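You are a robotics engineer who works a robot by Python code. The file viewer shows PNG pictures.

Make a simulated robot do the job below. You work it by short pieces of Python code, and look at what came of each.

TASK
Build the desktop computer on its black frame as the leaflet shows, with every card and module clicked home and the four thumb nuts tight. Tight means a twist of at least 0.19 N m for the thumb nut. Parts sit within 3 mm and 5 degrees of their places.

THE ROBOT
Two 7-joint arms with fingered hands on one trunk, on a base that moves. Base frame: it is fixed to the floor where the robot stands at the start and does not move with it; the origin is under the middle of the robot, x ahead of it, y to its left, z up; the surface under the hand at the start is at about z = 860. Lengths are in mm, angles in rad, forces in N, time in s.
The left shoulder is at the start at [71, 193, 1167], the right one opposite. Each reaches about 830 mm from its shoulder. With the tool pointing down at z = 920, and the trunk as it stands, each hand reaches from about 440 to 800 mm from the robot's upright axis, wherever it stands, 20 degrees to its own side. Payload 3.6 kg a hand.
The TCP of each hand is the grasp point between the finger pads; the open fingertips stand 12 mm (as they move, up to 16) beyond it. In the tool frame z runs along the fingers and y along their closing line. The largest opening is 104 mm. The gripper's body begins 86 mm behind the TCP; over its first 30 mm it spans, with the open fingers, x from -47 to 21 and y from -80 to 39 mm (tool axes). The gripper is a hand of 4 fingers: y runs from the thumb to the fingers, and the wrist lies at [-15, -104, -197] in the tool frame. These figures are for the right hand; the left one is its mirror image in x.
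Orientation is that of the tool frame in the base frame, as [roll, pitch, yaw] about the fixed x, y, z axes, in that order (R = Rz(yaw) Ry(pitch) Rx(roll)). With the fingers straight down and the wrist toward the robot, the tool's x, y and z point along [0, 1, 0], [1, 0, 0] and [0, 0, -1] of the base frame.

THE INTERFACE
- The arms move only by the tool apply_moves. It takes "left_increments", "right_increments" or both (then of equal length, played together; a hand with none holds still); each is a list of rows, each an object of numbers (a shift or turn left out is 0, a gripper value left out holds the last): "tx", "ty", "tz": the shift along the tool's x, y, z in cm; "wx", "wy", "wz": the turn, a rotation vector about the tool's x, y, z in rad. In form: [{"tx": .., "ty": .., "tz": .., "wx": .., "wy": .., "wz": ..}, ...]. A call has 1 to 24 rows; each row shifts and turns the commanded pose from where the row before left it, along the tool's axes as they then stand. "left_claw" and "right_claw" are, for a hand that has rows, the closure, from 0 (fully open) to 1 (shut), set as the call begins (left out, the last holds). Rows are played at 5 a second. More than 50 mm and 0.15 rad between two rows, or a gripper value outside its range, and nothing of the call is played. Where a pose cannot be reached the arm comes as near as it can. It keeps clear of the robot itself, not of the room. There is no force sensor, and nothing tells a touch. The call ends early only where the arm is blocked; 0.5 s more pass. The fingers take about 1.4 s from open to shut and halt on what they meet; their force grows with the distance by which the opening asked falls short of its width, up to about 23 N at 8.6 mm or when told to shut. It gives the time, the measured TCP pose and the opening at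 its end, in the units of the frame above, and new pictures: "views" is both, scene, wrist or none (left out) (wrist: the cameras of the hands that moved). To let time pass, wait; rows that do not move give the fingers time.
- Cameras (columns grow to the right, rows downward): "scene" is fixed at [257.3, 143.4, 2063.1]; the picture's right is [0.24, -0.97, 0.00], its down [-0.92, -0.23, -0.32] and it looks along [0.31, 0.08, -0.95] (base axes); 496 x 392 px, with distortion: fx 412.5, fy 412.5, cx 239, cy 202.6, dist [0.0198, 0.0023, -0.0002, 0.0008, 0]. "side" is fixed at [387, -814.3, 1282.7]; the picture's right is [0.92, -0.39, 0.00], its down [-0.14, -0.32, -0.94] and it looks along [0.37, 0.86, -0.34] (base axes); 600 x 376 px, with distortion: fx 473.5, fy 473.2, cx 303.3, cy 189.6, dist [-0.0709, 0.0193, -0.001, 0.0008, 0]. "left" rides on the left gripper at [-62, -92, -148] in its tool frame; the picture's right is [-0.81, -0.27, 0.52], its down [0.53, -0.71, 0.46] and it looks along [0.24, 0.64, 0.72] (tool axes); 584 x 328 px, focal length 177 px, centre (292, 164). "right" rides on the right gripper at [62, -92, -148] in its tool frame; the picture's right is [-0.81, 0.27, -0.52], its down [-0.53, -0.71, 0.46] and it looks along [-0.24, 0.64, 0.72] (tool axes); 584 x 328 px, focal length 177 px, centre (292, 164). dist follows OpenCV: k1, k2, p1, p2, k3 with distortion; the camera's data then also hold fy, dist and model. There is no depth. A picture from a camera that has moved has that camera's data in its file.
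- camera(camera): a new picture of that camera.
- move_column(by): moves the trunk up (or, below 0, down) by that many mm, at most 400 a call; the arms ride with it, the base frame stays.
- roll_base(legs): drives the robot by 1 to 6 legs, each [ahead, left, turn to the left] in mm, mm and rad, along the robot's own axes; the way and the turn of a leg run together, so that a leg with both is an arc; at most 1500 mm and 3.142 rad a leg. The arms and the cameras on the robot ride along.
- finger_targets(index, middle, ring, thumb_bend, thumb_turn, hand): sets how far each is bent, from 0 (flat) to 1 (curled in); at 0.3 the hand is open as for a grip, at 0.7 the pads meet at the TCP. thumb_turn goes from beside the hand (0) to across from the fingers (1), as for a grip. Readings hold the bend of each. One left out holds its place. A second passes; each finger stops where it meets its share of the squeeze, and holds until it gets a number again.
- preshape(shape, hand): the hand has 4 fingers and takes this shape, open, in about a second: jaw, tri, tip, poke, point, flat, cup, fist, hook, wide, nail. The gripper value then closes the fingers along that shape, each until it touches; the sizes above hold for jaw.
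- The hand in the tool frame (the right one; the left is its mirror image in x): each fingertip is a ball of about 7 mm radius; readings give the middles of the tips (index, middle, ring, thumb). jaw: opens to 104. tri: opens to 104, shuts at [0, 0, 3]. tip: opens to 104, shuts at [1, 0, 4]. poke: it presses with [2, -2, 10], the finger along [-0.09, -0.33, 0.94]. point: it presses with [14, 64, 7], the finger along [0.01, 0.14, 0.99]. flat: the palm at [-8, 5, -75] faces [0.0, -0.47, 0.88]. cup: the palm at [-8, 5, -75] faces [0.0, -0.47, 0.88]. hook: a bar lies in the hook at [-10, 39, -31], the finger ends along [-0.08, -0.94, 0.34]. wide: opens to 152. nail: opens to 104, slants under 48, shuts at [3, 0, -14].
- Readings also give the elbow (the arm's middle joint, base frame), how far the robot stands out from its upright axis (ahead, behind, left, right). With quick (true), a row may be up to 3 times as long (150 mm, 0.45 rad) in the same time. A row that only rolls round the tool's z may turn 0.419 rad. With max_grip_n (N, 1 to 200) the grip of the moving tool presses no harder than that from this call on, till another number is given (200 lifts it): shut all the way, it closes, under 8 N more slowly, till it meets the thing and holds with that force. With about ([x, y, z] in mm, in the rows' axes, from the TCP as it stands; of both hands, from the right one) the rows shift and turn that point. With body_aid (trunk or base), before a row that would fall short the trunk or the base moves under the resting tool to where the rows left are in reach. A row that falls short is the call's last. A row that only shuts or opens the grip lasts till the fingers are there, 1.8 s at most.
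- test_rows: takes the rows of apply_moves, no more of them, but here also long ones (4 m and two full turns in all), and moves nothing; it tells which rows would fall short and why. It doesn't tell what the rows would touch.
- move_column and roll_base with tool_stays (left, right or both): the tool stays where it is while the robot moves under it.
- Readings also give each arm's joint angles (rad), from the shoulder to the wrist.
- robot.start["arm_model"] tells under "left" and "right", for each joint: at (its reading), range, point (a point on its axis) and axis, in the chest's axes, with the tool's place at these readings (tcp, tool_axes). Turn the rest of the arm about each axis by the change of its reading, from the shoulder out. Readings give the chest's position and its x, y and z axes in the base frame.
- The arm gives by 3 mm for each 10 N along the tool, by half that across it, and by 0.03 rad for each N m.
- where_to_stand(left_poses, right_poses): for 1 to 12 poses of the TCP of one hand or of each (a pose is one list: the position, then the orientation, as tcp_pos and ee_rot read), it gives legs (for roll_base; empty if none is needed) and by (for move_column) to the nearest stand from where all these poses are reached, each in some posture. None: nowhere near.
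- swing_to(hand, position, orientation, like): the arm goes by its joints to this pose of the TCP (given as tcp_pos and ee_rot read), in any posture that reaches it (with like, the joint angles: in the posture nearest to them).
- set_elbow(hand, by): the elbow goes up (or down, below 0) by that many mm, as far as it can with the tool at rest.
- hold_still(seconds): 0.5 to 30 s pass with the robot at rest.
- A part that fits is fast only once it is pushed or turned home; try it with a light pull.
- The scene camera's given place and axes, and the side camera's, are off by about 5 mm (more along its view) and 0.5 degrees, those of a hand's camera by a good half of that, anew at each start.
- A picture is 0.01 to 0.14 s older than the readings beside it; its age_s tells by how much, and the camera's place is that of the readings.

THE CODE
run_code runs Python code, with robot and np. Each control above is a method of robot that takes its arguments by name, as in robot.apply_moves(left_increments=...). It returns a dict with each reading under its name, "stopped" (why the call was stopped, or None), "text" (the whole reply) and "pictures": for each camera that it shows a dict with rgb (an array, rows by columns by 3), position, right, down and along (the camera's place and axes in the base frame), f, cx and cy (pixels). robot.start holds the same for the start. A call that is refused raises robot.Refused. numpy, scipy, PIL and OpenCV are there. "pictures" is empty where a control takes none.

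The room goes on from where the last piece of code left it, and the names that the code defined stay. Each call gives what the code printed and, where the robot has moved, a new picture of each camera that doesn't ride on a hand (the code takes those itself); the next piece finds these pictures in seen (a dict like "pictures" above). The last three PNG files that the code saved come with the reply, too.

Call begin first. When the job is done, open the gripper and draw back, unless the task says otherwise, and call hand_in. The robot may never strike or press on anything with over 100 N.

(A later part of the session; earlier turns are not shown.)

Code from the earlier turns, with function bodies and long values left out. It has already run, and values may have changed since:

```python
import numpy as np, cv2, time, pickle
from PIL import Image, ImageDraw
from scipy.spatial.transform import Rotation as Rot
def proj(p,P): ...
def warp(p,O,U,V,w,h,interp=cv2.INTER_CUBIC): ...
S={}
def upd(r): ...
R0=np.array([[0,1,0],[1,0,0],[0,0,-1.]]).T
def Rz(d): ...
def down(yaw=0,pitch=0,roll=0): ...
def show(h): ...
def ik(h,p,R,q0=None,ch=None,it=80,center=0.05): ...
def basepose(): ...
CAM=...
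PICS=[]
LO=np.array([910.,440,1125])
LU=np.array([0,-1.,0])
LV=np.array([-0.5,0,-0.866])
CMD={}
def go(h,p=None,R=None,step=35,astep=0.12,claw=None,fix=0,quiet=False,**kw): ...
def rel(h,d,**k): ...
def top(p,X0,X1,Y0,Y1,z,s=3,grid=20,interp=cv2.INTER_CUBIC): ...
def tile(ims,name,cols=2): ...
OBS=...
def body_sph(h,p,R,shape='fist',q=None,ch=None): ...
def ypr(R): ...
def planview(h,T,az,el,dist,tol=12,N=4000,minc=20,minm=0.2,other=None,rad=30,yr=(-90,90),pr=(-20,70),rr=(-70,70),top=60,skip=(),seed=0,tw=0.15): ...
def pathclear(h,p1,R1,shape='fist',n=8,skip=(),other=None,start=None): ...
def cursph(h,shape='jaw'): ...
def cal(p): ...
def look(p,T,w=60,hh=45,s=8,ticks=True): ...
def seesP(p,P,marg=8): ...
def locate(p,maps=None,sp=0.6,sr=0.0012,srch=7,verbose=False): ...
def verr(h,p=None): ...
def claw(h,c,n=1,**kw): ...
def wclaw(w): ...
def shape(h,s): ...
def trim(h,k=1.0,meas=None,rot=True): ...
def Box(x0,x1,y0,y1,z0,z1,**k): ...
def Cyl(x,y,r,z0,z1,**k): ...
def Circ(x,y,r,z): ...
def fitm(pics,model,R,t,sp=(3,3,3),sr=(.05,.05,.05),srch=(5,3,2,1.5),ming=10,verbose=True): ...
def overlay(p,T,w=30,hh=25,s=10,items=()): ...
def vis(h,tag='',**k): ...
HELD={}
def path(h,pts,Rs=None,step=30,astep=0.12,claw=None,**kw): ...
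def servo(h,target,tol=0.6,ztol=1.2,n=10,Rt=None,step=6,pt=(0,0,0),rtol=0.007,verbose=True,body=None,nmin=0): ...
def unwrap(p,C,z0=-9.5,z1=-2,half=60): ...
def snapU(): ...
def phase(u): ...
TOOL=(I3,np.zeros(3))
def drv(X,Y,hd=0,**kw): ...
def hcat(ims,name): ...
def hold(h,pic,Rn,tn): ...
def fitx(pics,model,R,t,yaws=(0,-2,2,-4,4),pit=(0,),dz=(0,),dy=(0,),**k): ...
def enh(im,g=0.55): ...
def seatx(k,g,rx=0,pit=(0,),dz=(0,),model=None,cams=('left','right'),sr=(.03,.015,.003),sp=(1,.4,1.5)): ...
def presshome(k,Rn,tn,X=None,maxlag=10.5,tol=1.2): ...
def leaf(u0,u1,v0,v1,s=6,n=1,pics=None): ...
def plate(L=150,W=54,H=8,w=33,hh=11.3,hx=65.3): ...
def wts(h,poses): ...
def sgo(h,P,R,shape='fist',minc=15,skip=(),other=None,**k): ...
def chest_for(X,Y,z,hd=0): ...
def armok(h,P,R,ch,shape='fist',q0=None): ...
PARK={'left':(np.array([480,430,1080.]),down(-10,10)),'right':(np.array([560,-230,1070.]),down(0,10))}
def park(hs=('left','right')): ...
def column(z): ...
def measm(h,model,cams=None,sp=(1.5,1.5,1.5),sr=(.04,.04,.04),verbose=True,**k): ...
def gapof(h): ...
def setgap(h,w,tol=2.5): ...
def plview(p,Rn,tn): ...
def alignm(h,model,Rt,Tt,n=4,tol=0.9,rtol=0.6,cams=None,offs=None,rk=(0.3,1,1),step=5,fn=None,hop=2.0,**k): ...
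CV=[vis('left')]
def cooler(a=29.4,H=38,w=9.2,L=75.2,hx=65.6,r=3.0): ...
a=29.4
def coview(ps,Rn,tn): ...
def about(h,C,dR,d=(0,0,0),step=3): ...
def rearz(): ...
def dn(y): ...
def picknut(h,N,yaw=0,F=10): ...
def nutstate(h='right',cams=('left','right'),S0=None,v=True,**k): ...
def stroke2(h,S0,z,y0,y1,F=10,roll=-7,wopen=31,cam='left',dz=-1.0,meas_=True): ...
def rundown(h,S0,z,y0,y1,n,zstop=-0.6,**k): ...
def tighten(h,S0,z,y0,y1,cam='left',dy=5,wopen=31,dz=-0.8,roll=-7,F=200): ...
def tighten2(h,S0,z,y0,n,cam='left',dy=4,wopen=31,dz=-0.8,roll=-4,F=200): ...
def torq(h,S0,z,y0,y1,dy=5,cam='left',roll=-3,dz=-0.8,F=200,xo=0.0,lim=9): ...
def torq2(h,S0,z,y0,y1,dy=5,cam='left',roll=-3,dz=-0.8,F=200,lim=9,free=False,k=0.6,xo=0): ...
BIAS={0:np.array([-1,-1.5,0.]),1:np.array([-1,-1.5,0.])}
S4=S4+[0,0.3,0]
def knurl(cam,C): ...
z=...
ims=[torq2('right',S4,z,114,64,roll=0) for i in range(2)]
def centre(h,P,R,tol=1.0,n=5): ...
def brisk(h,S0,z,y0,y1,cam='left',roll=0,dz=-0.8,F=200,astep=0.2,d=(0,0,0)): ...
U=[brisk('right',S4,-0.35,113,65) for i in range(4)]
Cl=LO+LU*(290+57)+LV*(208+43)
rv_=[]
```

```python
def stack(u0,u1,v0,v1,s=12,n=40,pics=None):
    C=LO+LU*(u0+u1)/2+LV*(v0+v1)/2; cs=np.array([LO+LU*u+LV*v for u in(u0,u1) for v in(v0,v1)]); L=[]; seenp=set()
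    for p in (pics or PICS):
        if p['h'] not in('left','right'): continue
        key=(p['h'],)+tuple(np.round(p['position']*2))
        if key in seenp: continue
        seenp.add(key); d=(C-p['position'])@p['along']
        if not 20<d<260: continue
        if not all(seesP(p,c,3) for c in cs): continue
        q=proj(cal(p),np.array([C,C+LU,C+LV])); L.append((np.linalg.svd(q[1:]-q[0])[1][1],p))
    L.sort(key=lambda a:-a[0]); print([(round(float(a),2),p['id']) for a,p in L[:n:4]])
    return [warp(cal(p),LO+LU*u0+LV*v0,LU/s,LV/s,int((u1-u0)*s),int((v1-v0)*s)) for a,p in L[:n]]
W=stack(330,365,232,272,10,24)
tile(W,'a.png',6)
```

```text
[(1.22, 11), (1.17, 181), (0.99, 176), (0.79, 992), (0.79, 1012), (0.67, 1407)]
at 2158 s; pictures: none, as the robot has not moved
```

View /workdir/runs/start0/a.png

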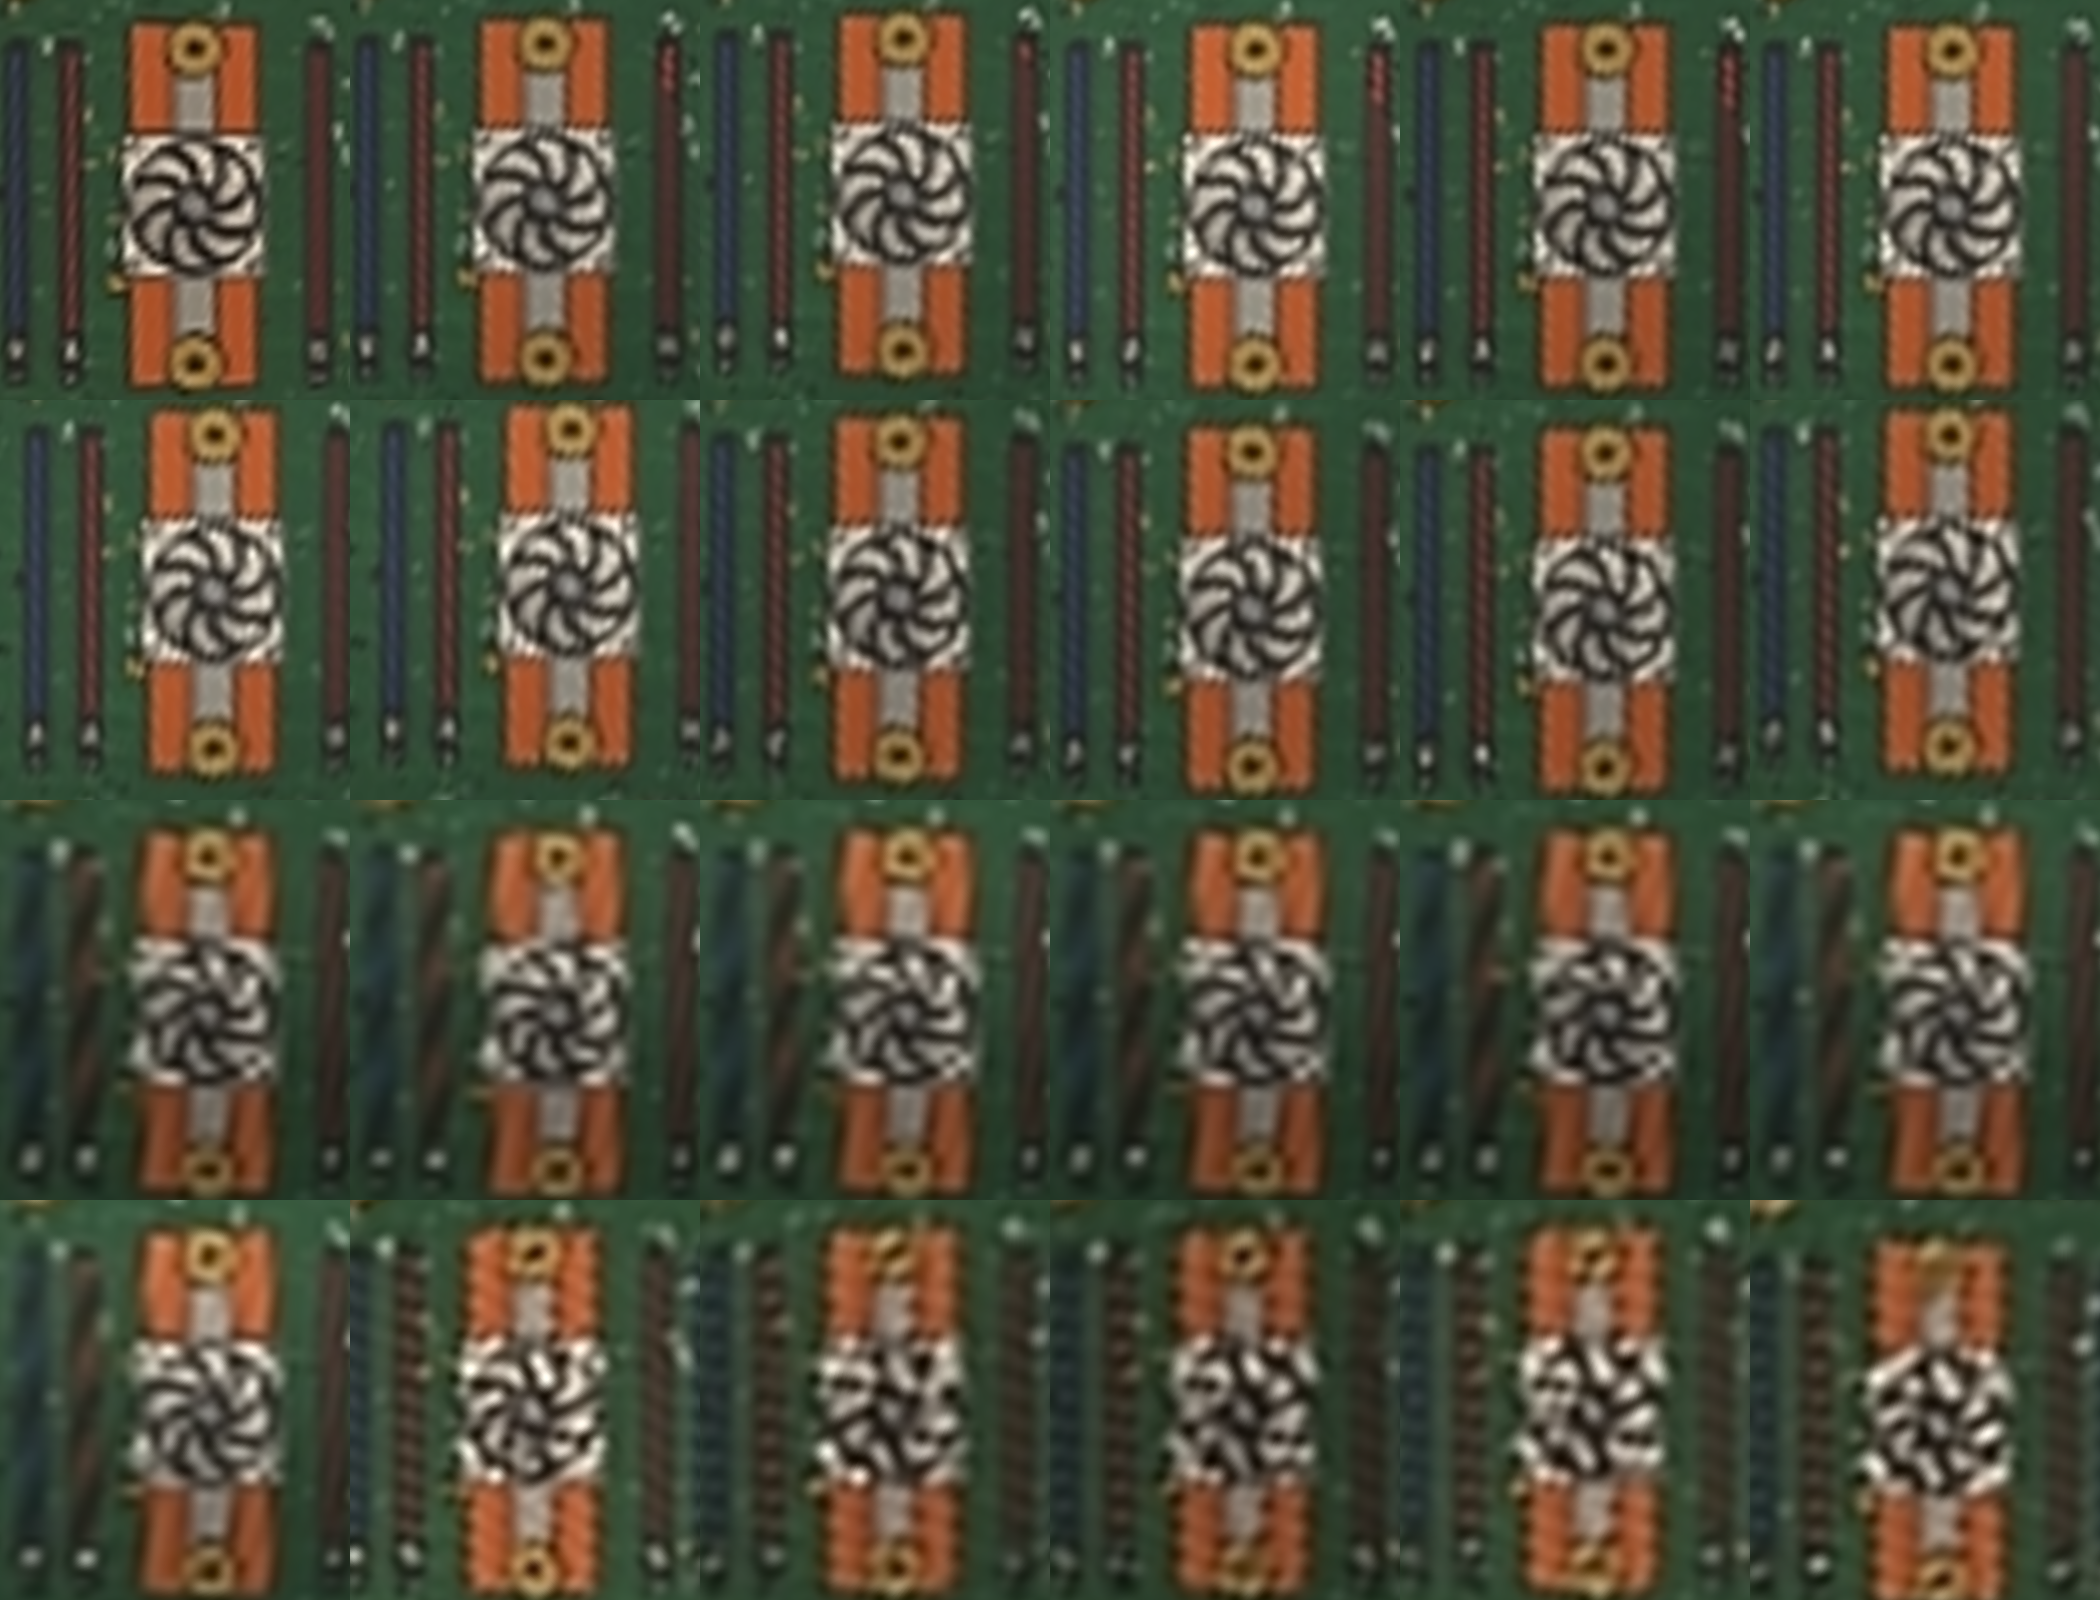

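```python
g0=cv2.cvtColor(W[0],cv2.COLOR_RGB2GRAY).astype(np.float32); acc=[]
for w in W[:10]:
    M=np.eye(2,3,dtype=np.float32); g=cv2.cvtColor(w,cv2.COLOR_RGB2GRAY).astype(np.float32)
    d=cv2.phaseCorrelate(g0,g)[0]; M[:,2]=d
    _,M=cv2.findTransformECC(g0,g,M,cv2.MOTION_AFFINE,(3,100,1e-5),None,5); acc.append(cv2.warpAffine(w,M,w.shape[1::-1],flags=cv2.INTER_CUBIC+cv2.WARP_INVERSE_MAP).astype(float))
A=np.mean(acc,0).astype(np.uint8); FANDRAW=A
Image.fromarray(A[125:285,114:274]).resize((800,800),Image.BICUBIC).save('b.png')
sgo('left',np.array([640,300,1040.]),down(0,10)); show('left')
drv(170,150); print(S['stands out'])
print(sgo('left',np.array([790,640,1000.]),down(20,0),minc=25)); FV=[vis('left')]
print(sgo('left',np.array([800,650,950.]),down(35,0),minc=25)); FV.append(vis('left')); print([(p['n'],p['position'].round(0)) for p in FV])
hcat([top(p,715,815,550,650,884,8,10) for p in FV],'c.png')
```

```text
left pos [ 638.1  296.9 1042.6] ypr [-0.1 10.1 -0.2] w 95.7 q [1.449, 1.328, -1.377, 2.049, 0.761, -0.897, 0.984] elb [ 269.  480. 1253.] t 2159.3
base [168.7 155.6   0.1]
[587.0, 260.0, 557.0, 515.0]
((32.7, 'wall'), np.float64(0.57), np.float64(0.0))
((38.6, 'wall'), np.float64(0.63), np.float64(0.0))
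locate: few 0
[(3, array([ 724.,  551., 1149.])), (0, array([ 761.,  546., 1098.]))]
at 2165 s; pictures: scene, side, b.png, c.png
```

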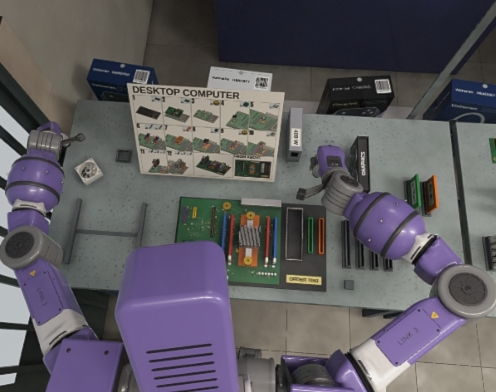

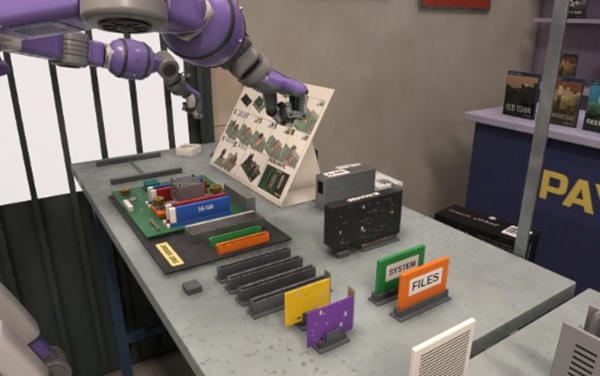

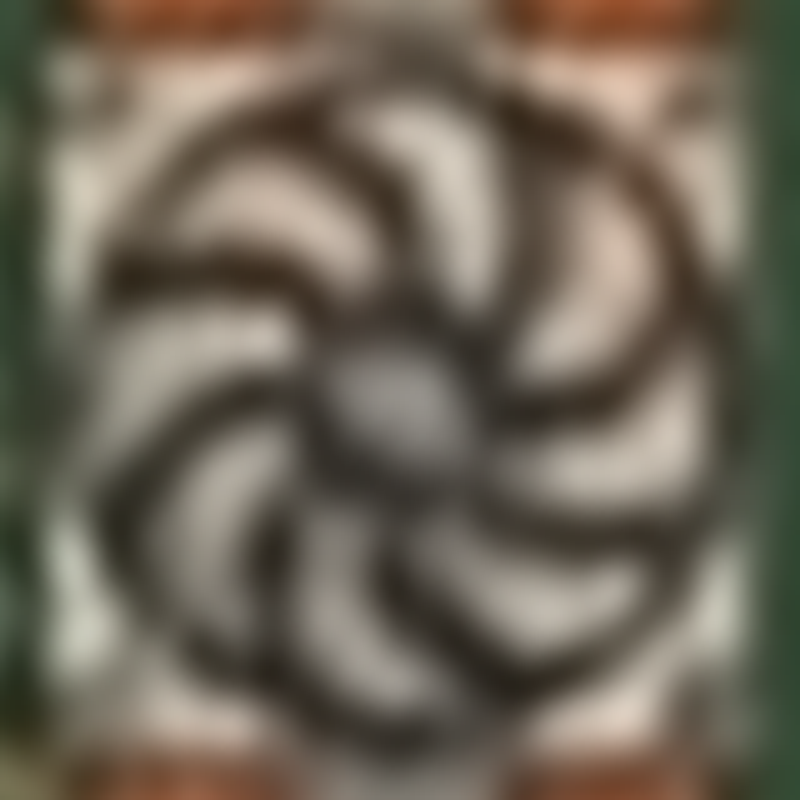

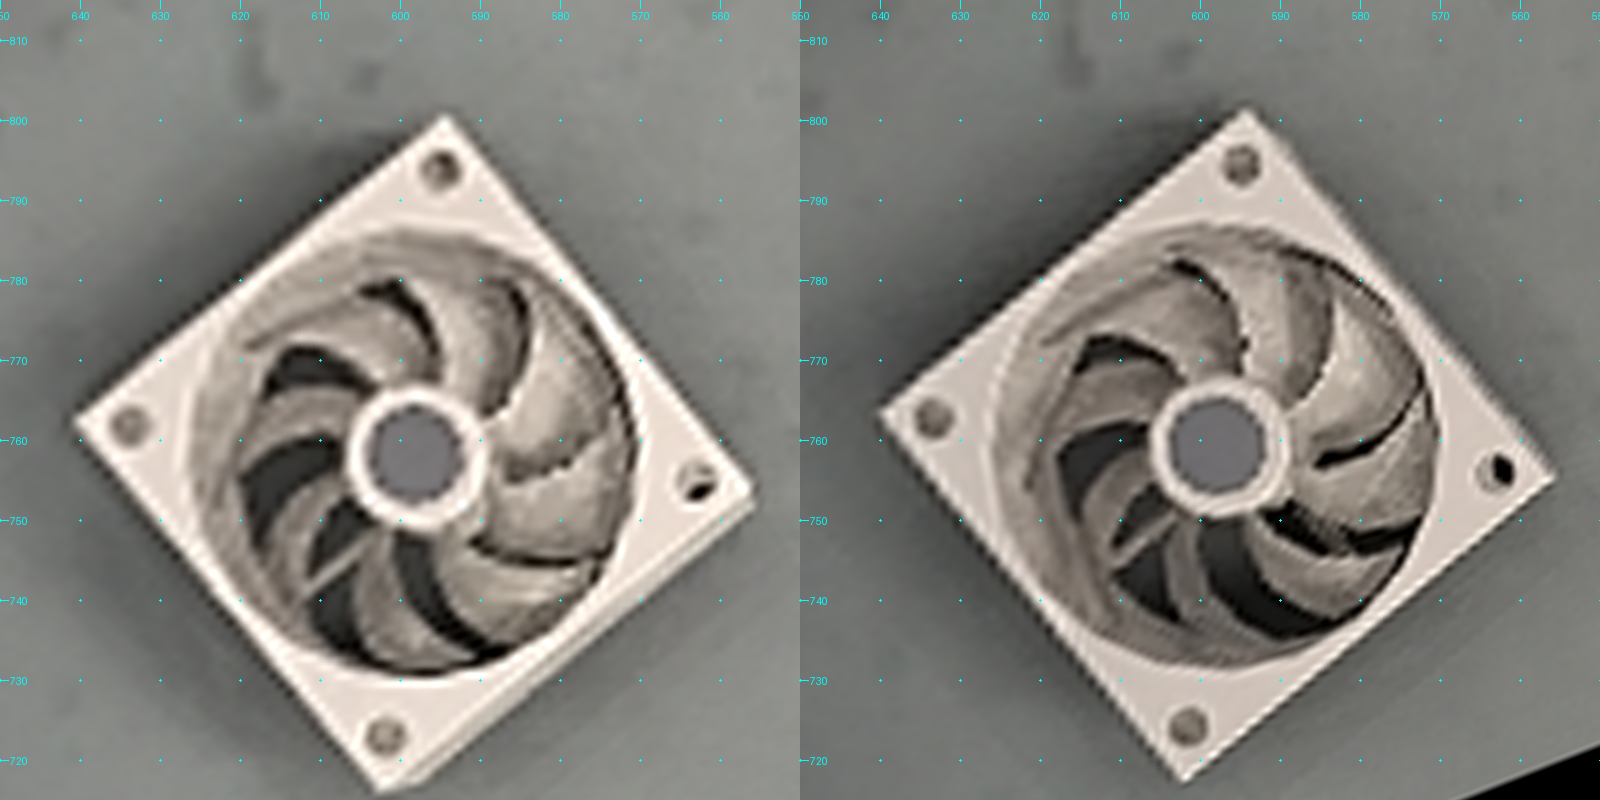

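```python
def fanm(a=29.8,H=24,hx=25.3): return [Box(-a,a,-a,a,-H,0),Circ(0,0,27.4,0),Circ(0,0,6.2,0)]+[Circ(sx*hx,sy*hx,2.4,0) for sx in(1,-1) for sy in(1,-1)]
FP=FV+[locate(PICS[141]),CV[0]]
Rf,tf=fitm(FP,[dict(fanm()[0],nobot=True)]+fanm()[1:],Rz(39.6),np.array([759,598.4,884.]),sp=(2,2,3),sr=(.001,.001,.03),srch=(3,2,1.5))
mFAN=fanm(H=tf[2]-860); print(tf)
sgo('left',np.r_[tf[:2],960],down(39.6),minc=25); shape('left','tri'); setgap('left',78,4)
OBS.pop('fan'); Rg=down(ypr(Rf@R0)[0]); Pg=tf+[0,0,-5.5]
print(pathclear('left',Pg,Rg,'jaw',skip=('table',)))
go('left',Pg+[0,0,30],Rg,step=12,quiet=True); trim('left',.7); p=vis('left'); print(p['n'],verr('left',p))
Rf2,tf2=fitm([p],mFAN,Rf,tf,sp=(2,2,.3),sr=(.001,.001,.02),srch=(3,2,1.5))
hcat([overlay(q,tf-[0,0,8],50,50,5,[(mFAN,Rf,tf)]) for q in FP[1:3]]+[overlay(p,tf-[0,0,8],50,50,5,[(mFAN,Rf2,tf2)])],'a.png')
```

```text
fit [758.92 598.23 884.15] rot [39.5 -0.  -0. ] n [367, 383, 375, 367] inl 0.74
[758.92392653 598.22986866 884.14930901]
gap 79.5 80.6; ((18.6, 'foam'), np.float64(0.99), np.float64(0.0))
3 [ 0.3  0.7  0.8  0.4 -0.1 -1. ]
fit [758.55 598.2  884.26] rot [39.4 -0.  -0. ] n [337] inl 0.84
at 2170 s; pictures: scene, side, a.png
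```

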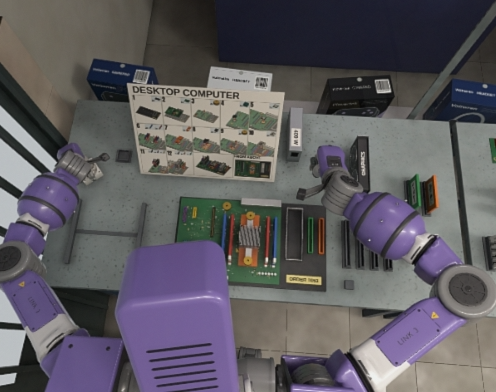

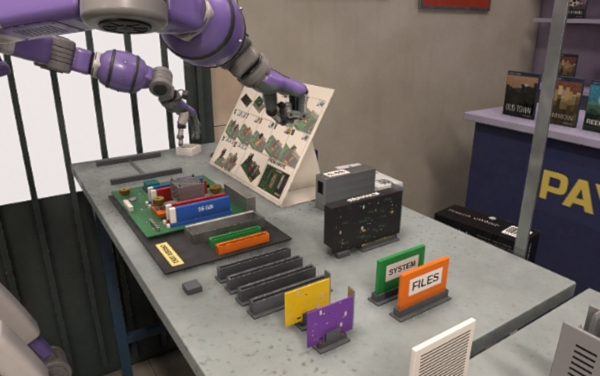

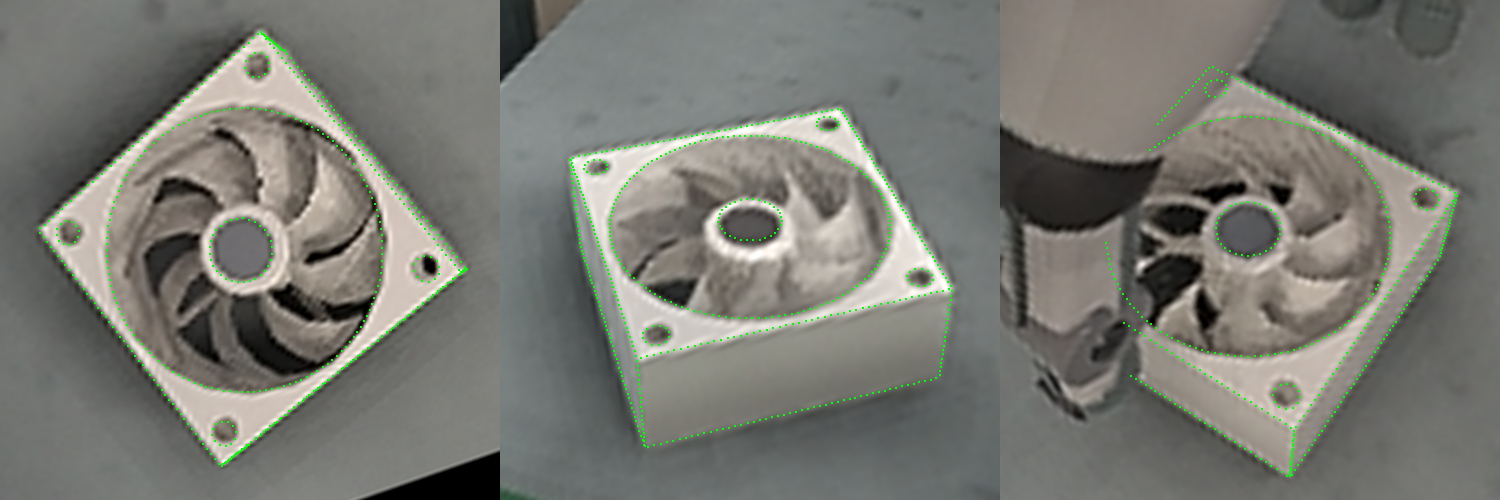

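```python
import inspect
show('left');show('right')
print(Pg, ypr(Rg), tf, ypr(Rf))
print(OBS.keys() if hasattr(OBS,'keys') else OBS)
```

```text
left pos [759.8 598.7 909.8] ypr [39.3  0.   0. ] w 80.6 q [1.407, 0.901, -1.471, 1.105, 0.812, -0.922, 1.199] elb [ 399.  575. 1200.] t 2169.5
right pos [ 728.1  -83.2 1066.8] ypr [-0.2  9.8  0.1] w 96.1 q [2.07, 1.004, -2.023, 1.888, 0.827, -0.869, 1.248] elb [ 386. -287. 1317.] t 2169.5
[758.92392653 598.22986866 878.64930901] [39.5 -0.   0. ] [758.92392653 598.22986866 884.14930901] [129.5  -0.  180. ]
dict_keys(['table', 'wall', 'frame', 'psu', 'gpu', 'ram', 'cards', 'drives', 'pole', 'next', 'board', 'io', 'post1', 'post2', 'foam', 'hs', 'nut1', 'nut2', 'ramA', 'ramL', 'ramR', 'plate', 'coholder', 'cooler', 'nut3', 'nut4'])
at 2170 s; pictures: none, as the robot has not moved
```

```python
p=vis('left')
print(p.keys(), S['left_shape'], S['left_fingertips'])
im=overlay(p,tf,70,50,6,[(mFAN,Rf,tf)])
print(type(im))
hcat([im],'a.png')
from PIL import Image
Image.fromarray(p['rgb']).resize((1168,656)).save('b.png')
```

```text
dict_keys(['position', 'right', 'down', 'along', 'f', 'cx', 'cy', 'age_s', 'rgb', 'tag', 'h', 'pose', 'tips', 'id', 'calib', 'g', 'n', 'd', 'tool', 'occ']) tri [[-7.8, 45.6, 4.2], [9.1, 46.0, 3.9], [24.7, -7.3, -54.7], [1.0, -47.9, 2.4]]
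<class 'PIL.Image.Image'>
at 2170 s; pictures: a.png, b.png
```

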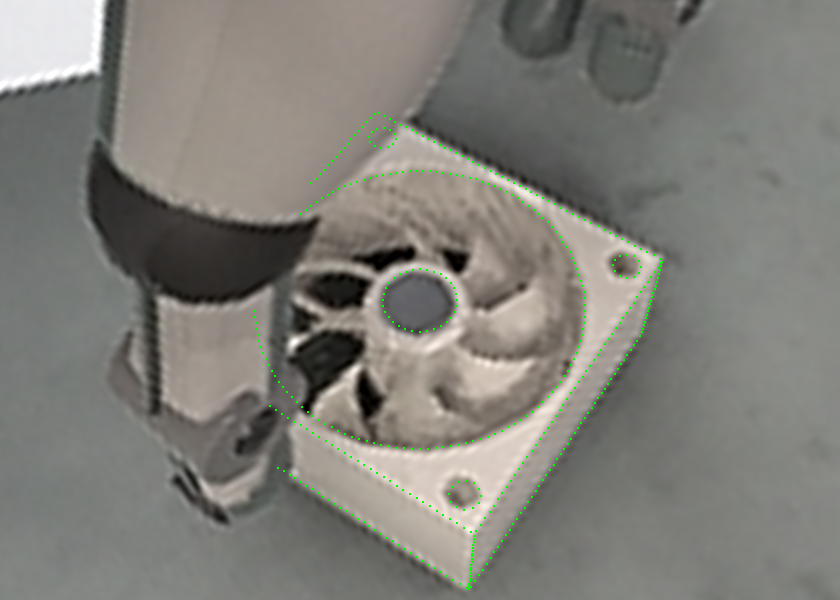

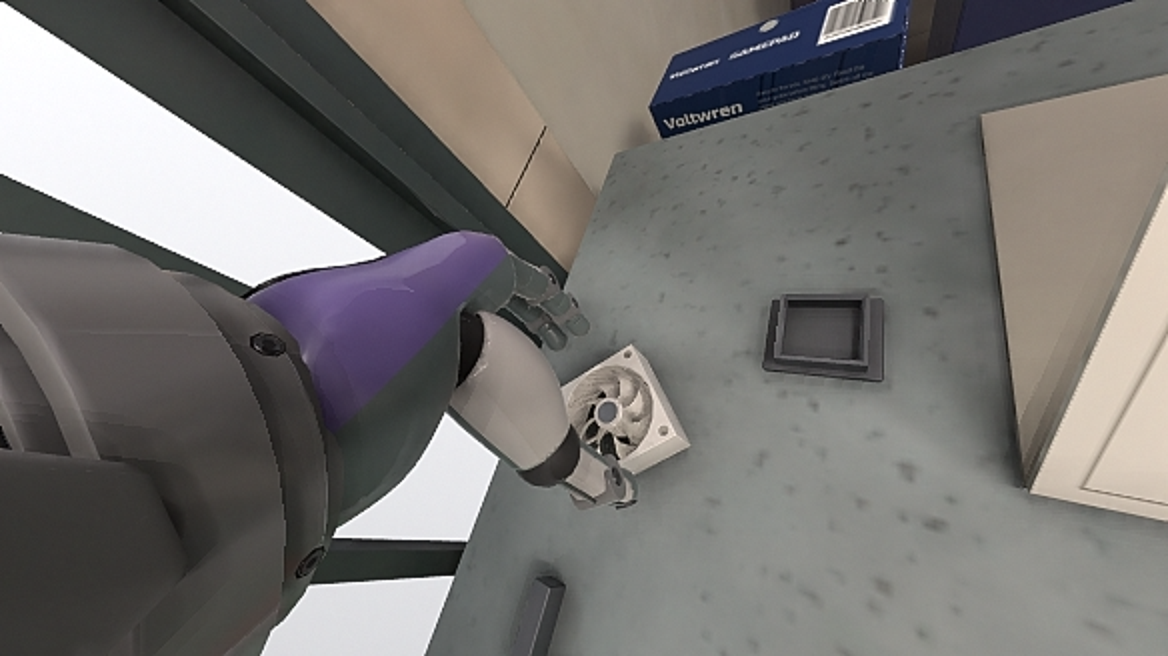

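```python
h='left'
go(h,Pg+[0,0,4],Rg,step=8,quiet=True)
servo(h,Pg,body=TOOL,Rt=Rg,tol=1.0,ztol=1.0,n=4,rtol=0.012)
show(h)
claw(h,1,max_grip_n=10); upd(robot.hold_still(seconds=0.6)); p=vis(h)
print('w',S[h+'_width'],S[h+'_fingertips'])
Rn,tn=fitm([p],mFAN,Rf,tf,sp=(1.5,1.5,.3),sr=(.01,.01,.03)); hold(h,p,Rn,tn)
print(tn,ypr(Rn),HELD[h][1])
hcat([overlay(p,tn,60,50,6,[(mFAN,Rn,tn)])],'a.png')
```

```text
locate: few 3
servo 3 [ 0.5 -1.   3.2] [ 1.4  0.6 -0.1] [0.2 1.  0.2] rot [ 0. -1. -7.]
left pos [757.8 599.5 877.6] ypr [39.1  0.   0. ] w 80.6 q [1.353, 0.859, -1.466, 1.031, 0.785, -0.859, 1.213] elb [ 399.  563. 1188.] t 2172.0
w 53.6 [[-9.3, 32.0, 3.2], [8.7, 32.0, 3.7], [25.6, -6.9, -61.9], [-1.0, -38.0, 2.8]]
fit [757.39 597.19 884.24] rot [39.8 -0.6 -0. ] n [285] inl 0.87
[757.38993349 597.18861085 884.2390726 ] [129.8  -0.  179.4] [-0.64859418 -2.66305371 -5.50639899]
at 2174 s; pictures: scene, side, a.png
```

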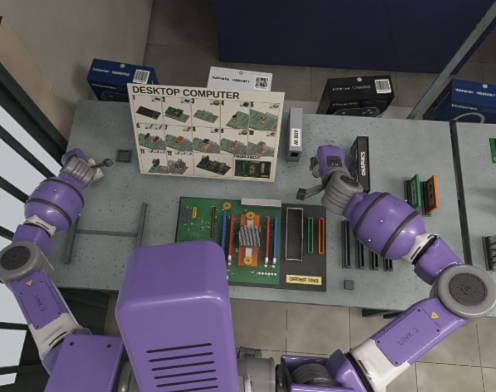

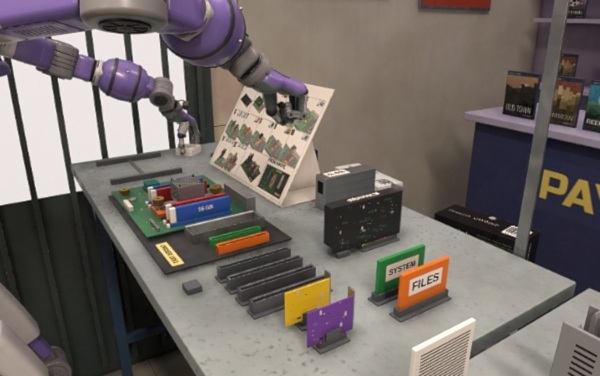

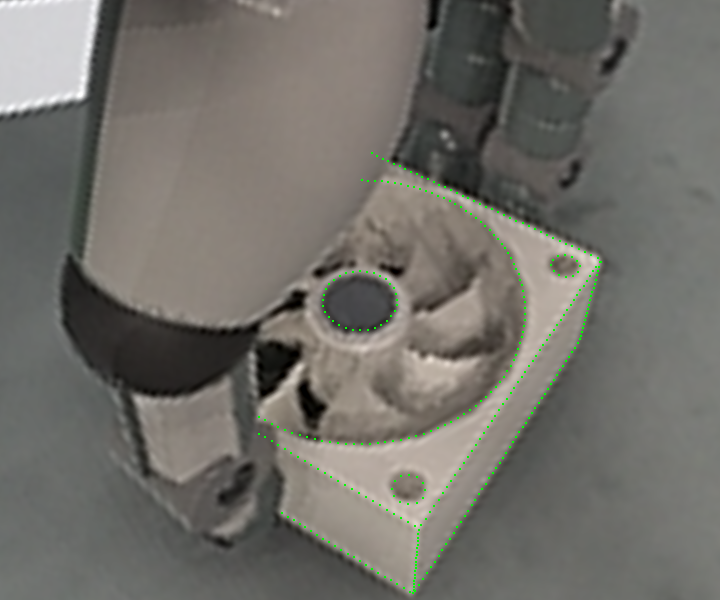

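```python
rel(h,[0,0,45],step=8,quiet=True)
Rn,tn,ps=measm(h,mFAN); print(HELD[h][1], S[h+'_width'])
hcat([overlay(ps[h],tn,60,50,6,[(mFAN,Rn,tn)])],'a.png')
for P,R in [((720,580,1000),down(35,0,0)),((660,520,1030),down(10,0,0)),((660,400,1030),down(0,0,0))]:
    print(P,pathclear(h,np.array(P,float),R,'shut'))
print(PARK, basepose())
```

```text
fit [756.36 594.39 930.44] rot [39.8 -0.4 -0.2] n [286] inl 0.87
[-1.28044682 -2.44793774 -6.76242168] 53.6
(720, 580, 1000) ((57.5, 'wall'), np.float64(0.88), np.float64(0.0))
(660, 520, 1030) ((29.7, 'wall'), np.float64(0.63), np.float64(0.0))
(660, 400, 1030) ((54.8, 'wall'), np.float64(0.5), np.float64(0.0))
{'left': (array([ 480.,  430., 1080.]), array([[ 0.17364818,  0.96984631,  0.17101007],
       [ 0.98480775, -0.17101007, -0.03015369],
       [ 0.        ,  0.17364818, -0.98480775]])), 'right': (array([ 560., -230., 1070.]), array([[ 0.        ,  0.98480775,  0.17364818],
       [ 1.        ,  0.        ,  0.        ],
       [ 0.        ,  0.17364818, -0.98480775]]))} (np.float64(168.75301613028765), np.float64(155.7783988457028), np.float64(0.11324031235481767))
at 2176 s; pictures: scene, side, a.png
```

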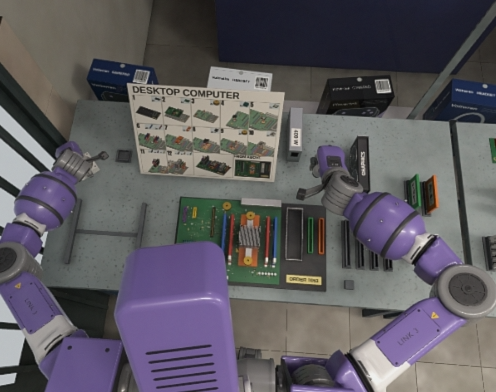

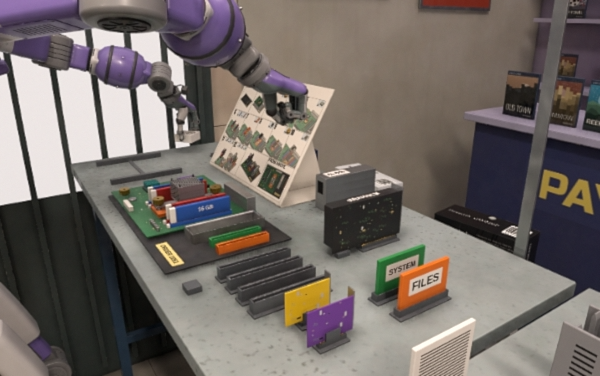

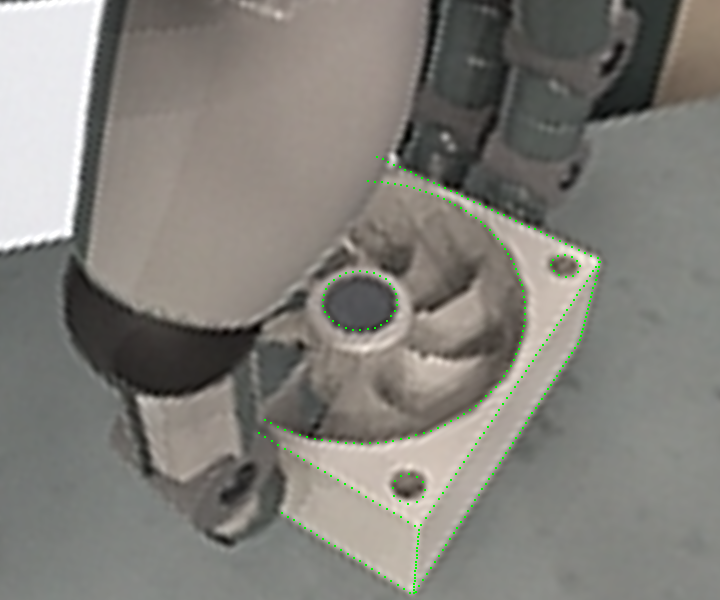

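```python
print(sgo(h,np.array([725,560,1005.]),down(30,0,0),'shut',minc=30,step=20))
print(sgo(h,np.array([690,490,1025.]),down(10,0,0),'shut',minc=30,step=20))
print(sgo(h,np.array([655,440,1030.]),down(0,0,0),'shut',minc=30,step=20))
show('left');show('right')
```

```text
((59.5, 'wall'), np.float64(0.9), np.float64(0.0))
((46.5, 'wall'), np.float64(0.71), np.float64(0.0))
((41.7, 'wall'), np.float64(0.52), np.float64(0.0))
left pos [ 653.3  440.  1030.3] ypr [ 0.2  0.3 -0.2] w 53.6 q [1.529, 1.241, -1.415, 2.007, 0.937, -1.058, 0.916] elb [ 322.  632. 1249.] t 2179.8
right pos [ 728.   -83.3 1066.7] ypr [-0.2  9.8  0.1] w 96.1 q [2.066, 1.002, -2.023, 1.885, 0.827, -0.866, 1.25] elb [ 384. -289. 1318.] t 2179.8
at 2180 s; pictures: scene, side
```

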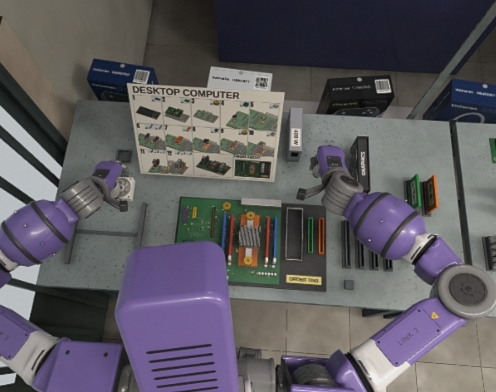

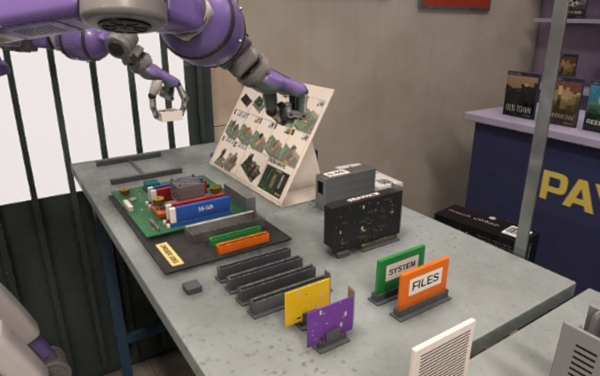

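```python
r=drv(110,-66); print(r['stopped'],basepose()); show('left'); show('right')
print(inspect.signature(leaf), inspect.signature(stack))
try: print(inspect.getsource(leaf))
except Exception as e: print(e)
import os; print(sorted(os.listdir('.'))[:200])
```

```text
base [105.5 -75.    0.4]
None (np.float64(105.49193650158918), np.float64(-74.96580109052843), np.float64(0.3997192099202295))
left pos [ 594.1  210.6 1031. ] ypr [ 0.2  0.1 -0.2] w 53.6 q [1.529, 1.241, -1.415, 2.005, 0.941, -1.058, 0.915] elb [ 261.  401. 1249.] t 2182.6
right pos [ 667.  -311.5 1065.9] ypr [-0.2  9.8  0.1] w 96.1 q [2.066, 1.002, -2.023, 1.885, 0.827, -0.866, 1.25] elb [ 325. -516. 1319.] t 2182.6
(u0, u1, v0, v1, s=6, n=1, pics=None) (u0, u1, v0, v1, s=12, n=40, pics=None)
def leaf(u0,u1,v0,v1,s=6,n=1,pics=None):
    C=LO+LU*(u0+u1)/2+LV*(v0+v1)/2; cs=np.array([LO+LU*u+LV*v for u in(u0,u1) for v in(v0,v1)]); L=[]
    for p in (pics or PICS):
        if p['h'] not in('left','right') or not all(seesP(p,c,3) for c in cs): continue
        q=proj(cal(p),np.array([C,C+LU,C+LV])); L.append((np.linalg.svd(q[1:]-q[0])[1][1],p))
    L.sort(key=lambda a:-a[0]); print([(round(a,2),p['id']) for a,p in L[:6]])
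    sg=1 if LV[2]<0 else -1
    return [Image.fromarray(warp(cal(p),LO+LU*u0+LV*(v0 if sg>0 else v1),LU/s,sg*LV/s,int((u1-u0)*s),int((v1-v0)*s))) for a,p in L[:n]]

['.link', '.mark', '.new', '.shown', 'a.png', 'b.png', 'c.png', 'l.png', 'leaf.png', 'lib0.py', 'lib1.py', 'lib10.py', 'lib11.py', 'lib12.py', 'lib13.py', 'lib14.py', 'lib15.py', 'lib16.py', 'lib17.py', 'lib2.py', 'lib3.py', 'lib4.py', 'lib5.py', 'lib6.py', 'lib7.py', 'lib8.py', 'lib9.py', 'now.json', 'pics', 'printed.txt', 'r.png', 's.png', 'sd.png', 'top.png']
at 2183 s; pictures: scene, side
```

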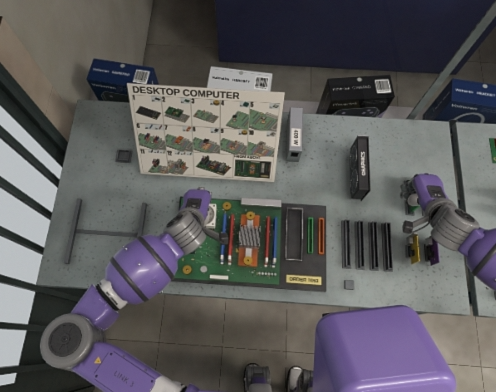

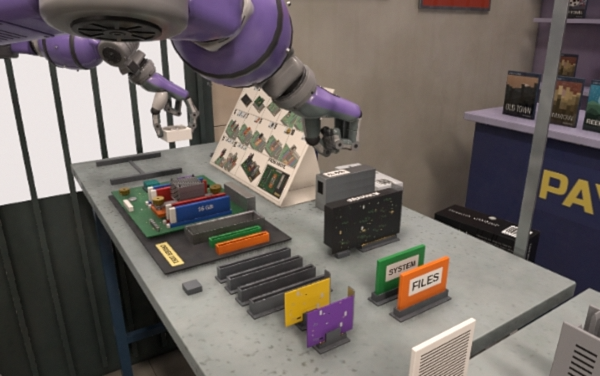

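```python
a=leaf(0,420,0,300,s=3)[0]; a.save('a.png')
```

```text
[]
Traceback (most recent call last):
  File "code239", line 1, in <module>
    a=leaf(0,420,0,300,s=3)[0]; a.save('a.png')
      ~~~~~~~~~~~~~~~~~~~~~^^^
IndexError: list index out of range
at 2183 s; pictures: none, as the robot has not moved
```

```python
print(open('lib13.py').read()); 
ims=[]
for b in [(330,420,110,210),(0,110,200,300),(100,210,200,300),(200,310,200,300),(300,415,200,300)]:
    try: ims.append(leaf(*b,s=5)[0])
    except Exception as e: print(b,e)
tile(ims,'a.png',3)
```

```text
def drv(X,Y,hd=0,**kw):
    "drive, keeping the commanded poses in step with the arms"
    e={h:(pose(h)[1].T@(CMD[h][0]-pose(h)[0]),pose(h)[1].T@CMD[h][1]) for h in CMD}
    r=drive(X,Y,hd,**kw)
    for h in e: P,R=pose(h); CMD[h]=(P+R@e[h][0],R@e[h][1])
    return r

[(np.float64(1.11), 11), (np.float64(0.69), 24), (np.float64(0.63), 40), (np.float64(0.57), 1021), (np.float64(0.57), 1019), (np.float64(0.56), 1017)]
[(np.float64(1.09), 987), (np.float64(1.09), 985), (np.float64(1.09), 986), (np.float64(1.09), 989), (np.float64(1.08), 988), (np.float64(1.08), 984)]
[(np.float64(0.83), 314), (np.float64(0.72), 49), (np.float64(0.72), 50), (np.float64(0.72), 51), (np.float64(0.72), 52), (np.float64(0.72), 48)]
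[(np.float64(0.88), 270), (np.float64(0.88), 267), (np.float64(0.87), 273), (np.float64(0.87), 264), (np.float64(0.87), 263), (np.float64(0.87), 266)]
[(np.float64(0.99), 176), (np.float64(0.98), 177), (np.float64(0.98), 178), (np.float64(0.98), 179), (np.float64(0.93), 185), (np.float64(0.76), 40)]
at 2183 s; pictures: a.png
```

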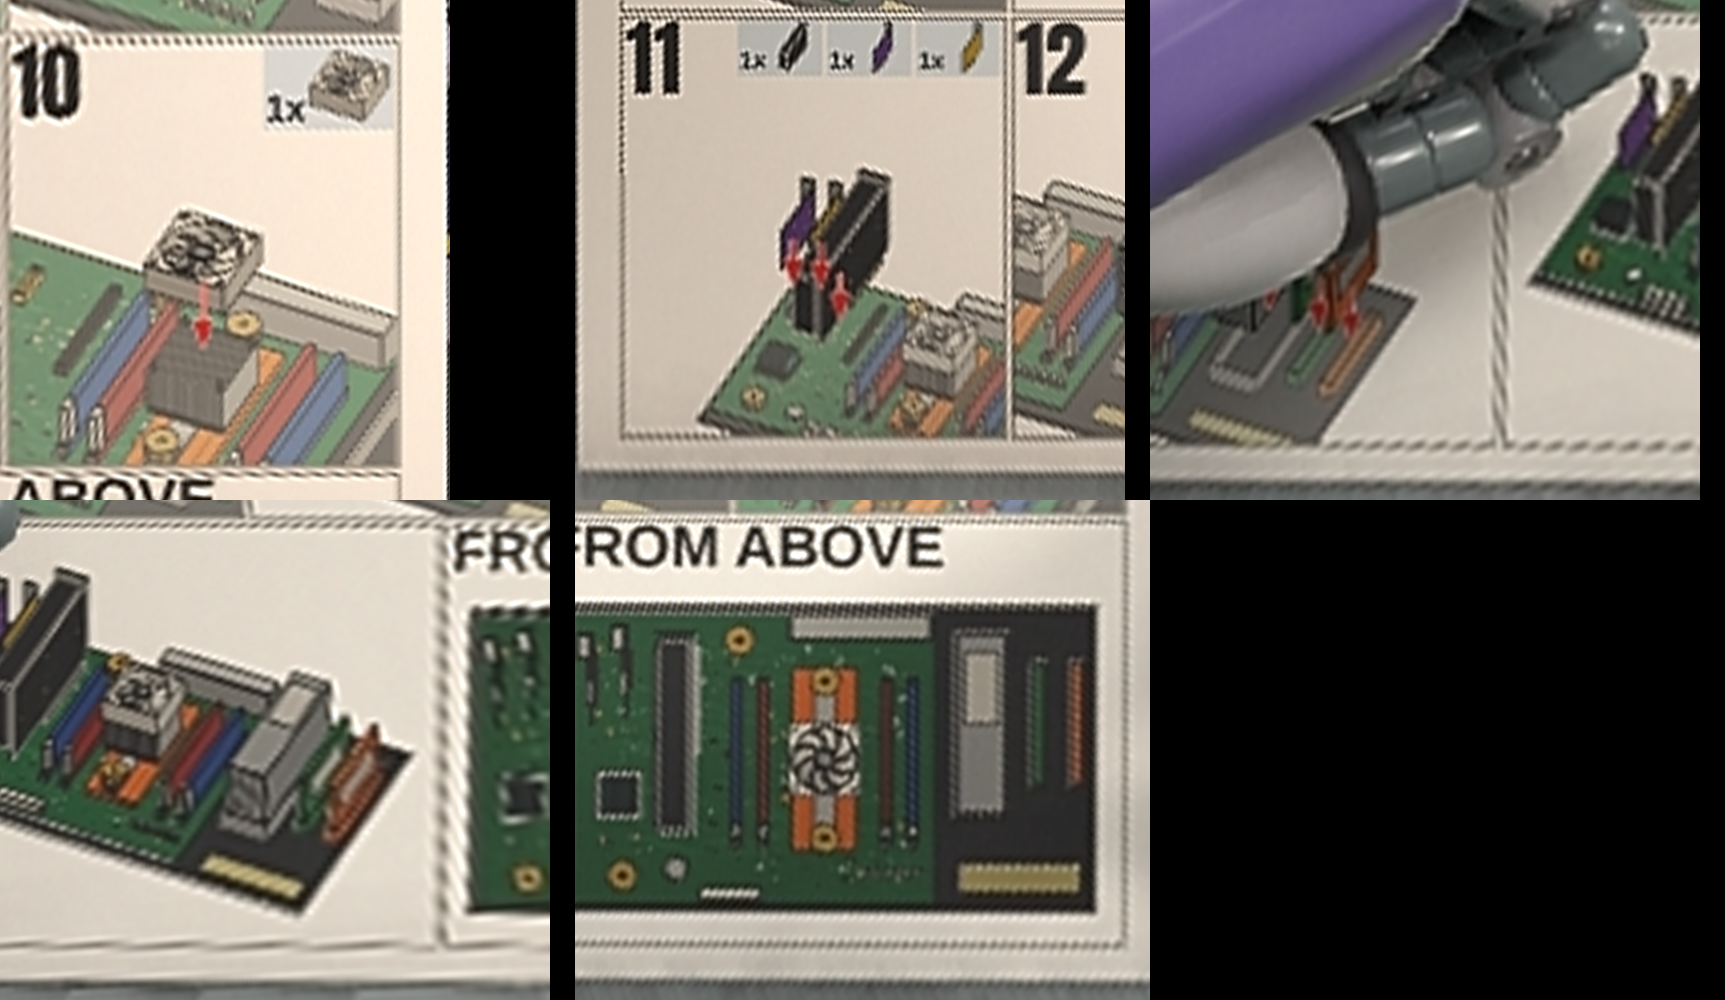

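```python
h='left'
Ri,ti=HELD[h]; print(ypr(CMD[h][1]),Rot.from_matrix(CMD[h][1]@Ri).as_euler('ZYX',degrees=True))
Rt=Rz(0.1); Tc=np.array([566.8,87.1,965.7])
Rc=Rt@Ri.T; print(ypr(Rc))
P=Tc+[0,0,35]-Rc@ti
print(pathclear(h,P,Rc,'shut'))
print(sgo(h,P,Rc,'shut',minc=15,step=20))
oth=body_sph(h,P-[0,0,35],Rc,'jaw',ik(h,P-[0,0,35],Rc)['q'])
v=planview('right',[566.8,70,948],-70,14,(95,135),other=oth,minc=20,rad=42,N=5000,yr=(-20,110))
v2=planview('right',[566.8,70,948],-100,14,(95,135),other=oth,minc=20,rad=42,N=5000,yr=(-20,110))
for w in (v,v2):
    if w: print(pathclear('right',*w,other=oth), (w[0]+w[1]@CAM['right']['c']).round(0))
```

```text
[ 0.2  0.1 -0.2] [ 0.85302285 -0.28296338 -0.42994848]
[-0.6 -0.1  0.2]
((31.9, 'cooler'), np.float64(0.38), np.float64(0.0))
((31.9, 'cooler'), np.float64(0.38), np.float64(0.0))
no view 1
view right res 2.06 [692.  59. 957.] [52.8 49.1 -3.4] q [ 0.83  0.11 -0.78  1.19 -1.38  0.22  1.81] clear (23.2, 'other')
((23.2, 'other'), np.float64(0.52), np.float64(0.0)) [534. -33. 982.]
at 2185 s; pictures: scene, side
```

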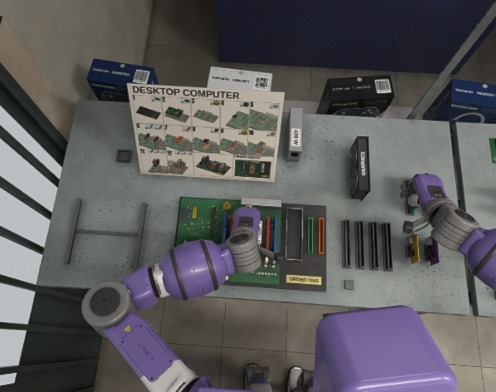

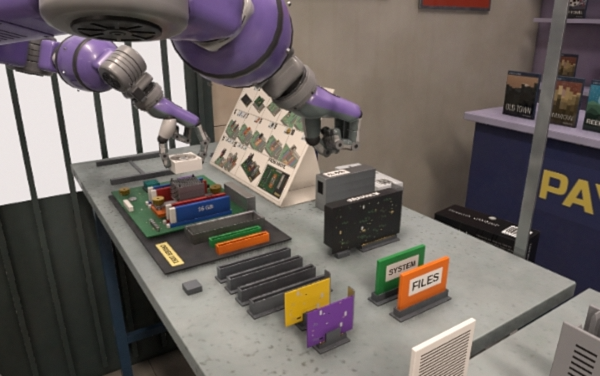

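```python
Pv,Rv=v2
oth2=cursph('left','jaw')
print(sgo('right',Pv+[10,-70,50],Rv,'fist',minc=20,other=oth2))
print(sgo('right',Pv+[0,-4,3],Rv,'fist',minc=15,other=oth2,step=15))
Rn,tn,ps=measm('left',mFAN,['left','right']); print(HELD['left'][1],ps['left'].get('n'),ps['right'].get('n'))
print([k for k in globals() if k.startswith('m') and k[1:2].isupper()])
mPIN=[Cyl(sx*25.5,sy*25.5,1.5,0,8.5) for sx in(-1,1) for sy in(-1,1)] if False else None
print(mFAN)
T=np.array([566.8,87.1,960])
tile([overlay(ps['right'],T,60,50,7,[(mFAN,Rn,tn)]),overlay(ps['left'],T,60,50,7,[(mFAN,Rn,tn)])],'a.png',2)
```

```text
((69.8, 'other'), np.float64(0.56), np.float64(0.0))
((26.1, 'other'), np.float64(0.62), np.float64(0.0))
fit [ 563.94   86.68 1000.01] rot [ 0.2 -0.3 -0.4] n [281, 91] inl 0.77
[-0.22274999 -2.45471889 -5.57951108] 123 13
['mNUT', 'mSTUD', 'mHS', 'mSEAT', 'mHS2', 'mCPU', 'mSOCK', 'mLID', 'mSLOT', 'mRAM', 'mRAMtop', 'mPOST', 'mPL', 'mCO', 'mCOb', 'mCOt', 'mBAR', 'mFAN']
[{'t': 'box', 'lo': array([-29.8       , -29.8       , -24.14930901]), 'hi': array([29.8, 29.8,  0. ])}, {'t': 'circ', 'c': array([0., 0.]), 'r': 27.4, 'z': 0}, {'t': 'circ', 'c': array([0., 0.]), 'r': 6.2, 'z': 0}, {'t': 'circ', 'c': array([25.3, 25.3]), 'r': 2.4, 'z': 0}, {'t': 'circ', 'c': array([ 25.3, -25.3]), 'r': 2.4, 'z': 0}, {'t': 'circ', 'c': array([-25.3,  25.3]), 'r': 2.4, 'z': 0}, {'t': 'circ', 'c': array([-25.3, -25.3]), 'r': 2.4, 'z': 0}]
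at 2189 s; pictures: scene, side, a.png
```

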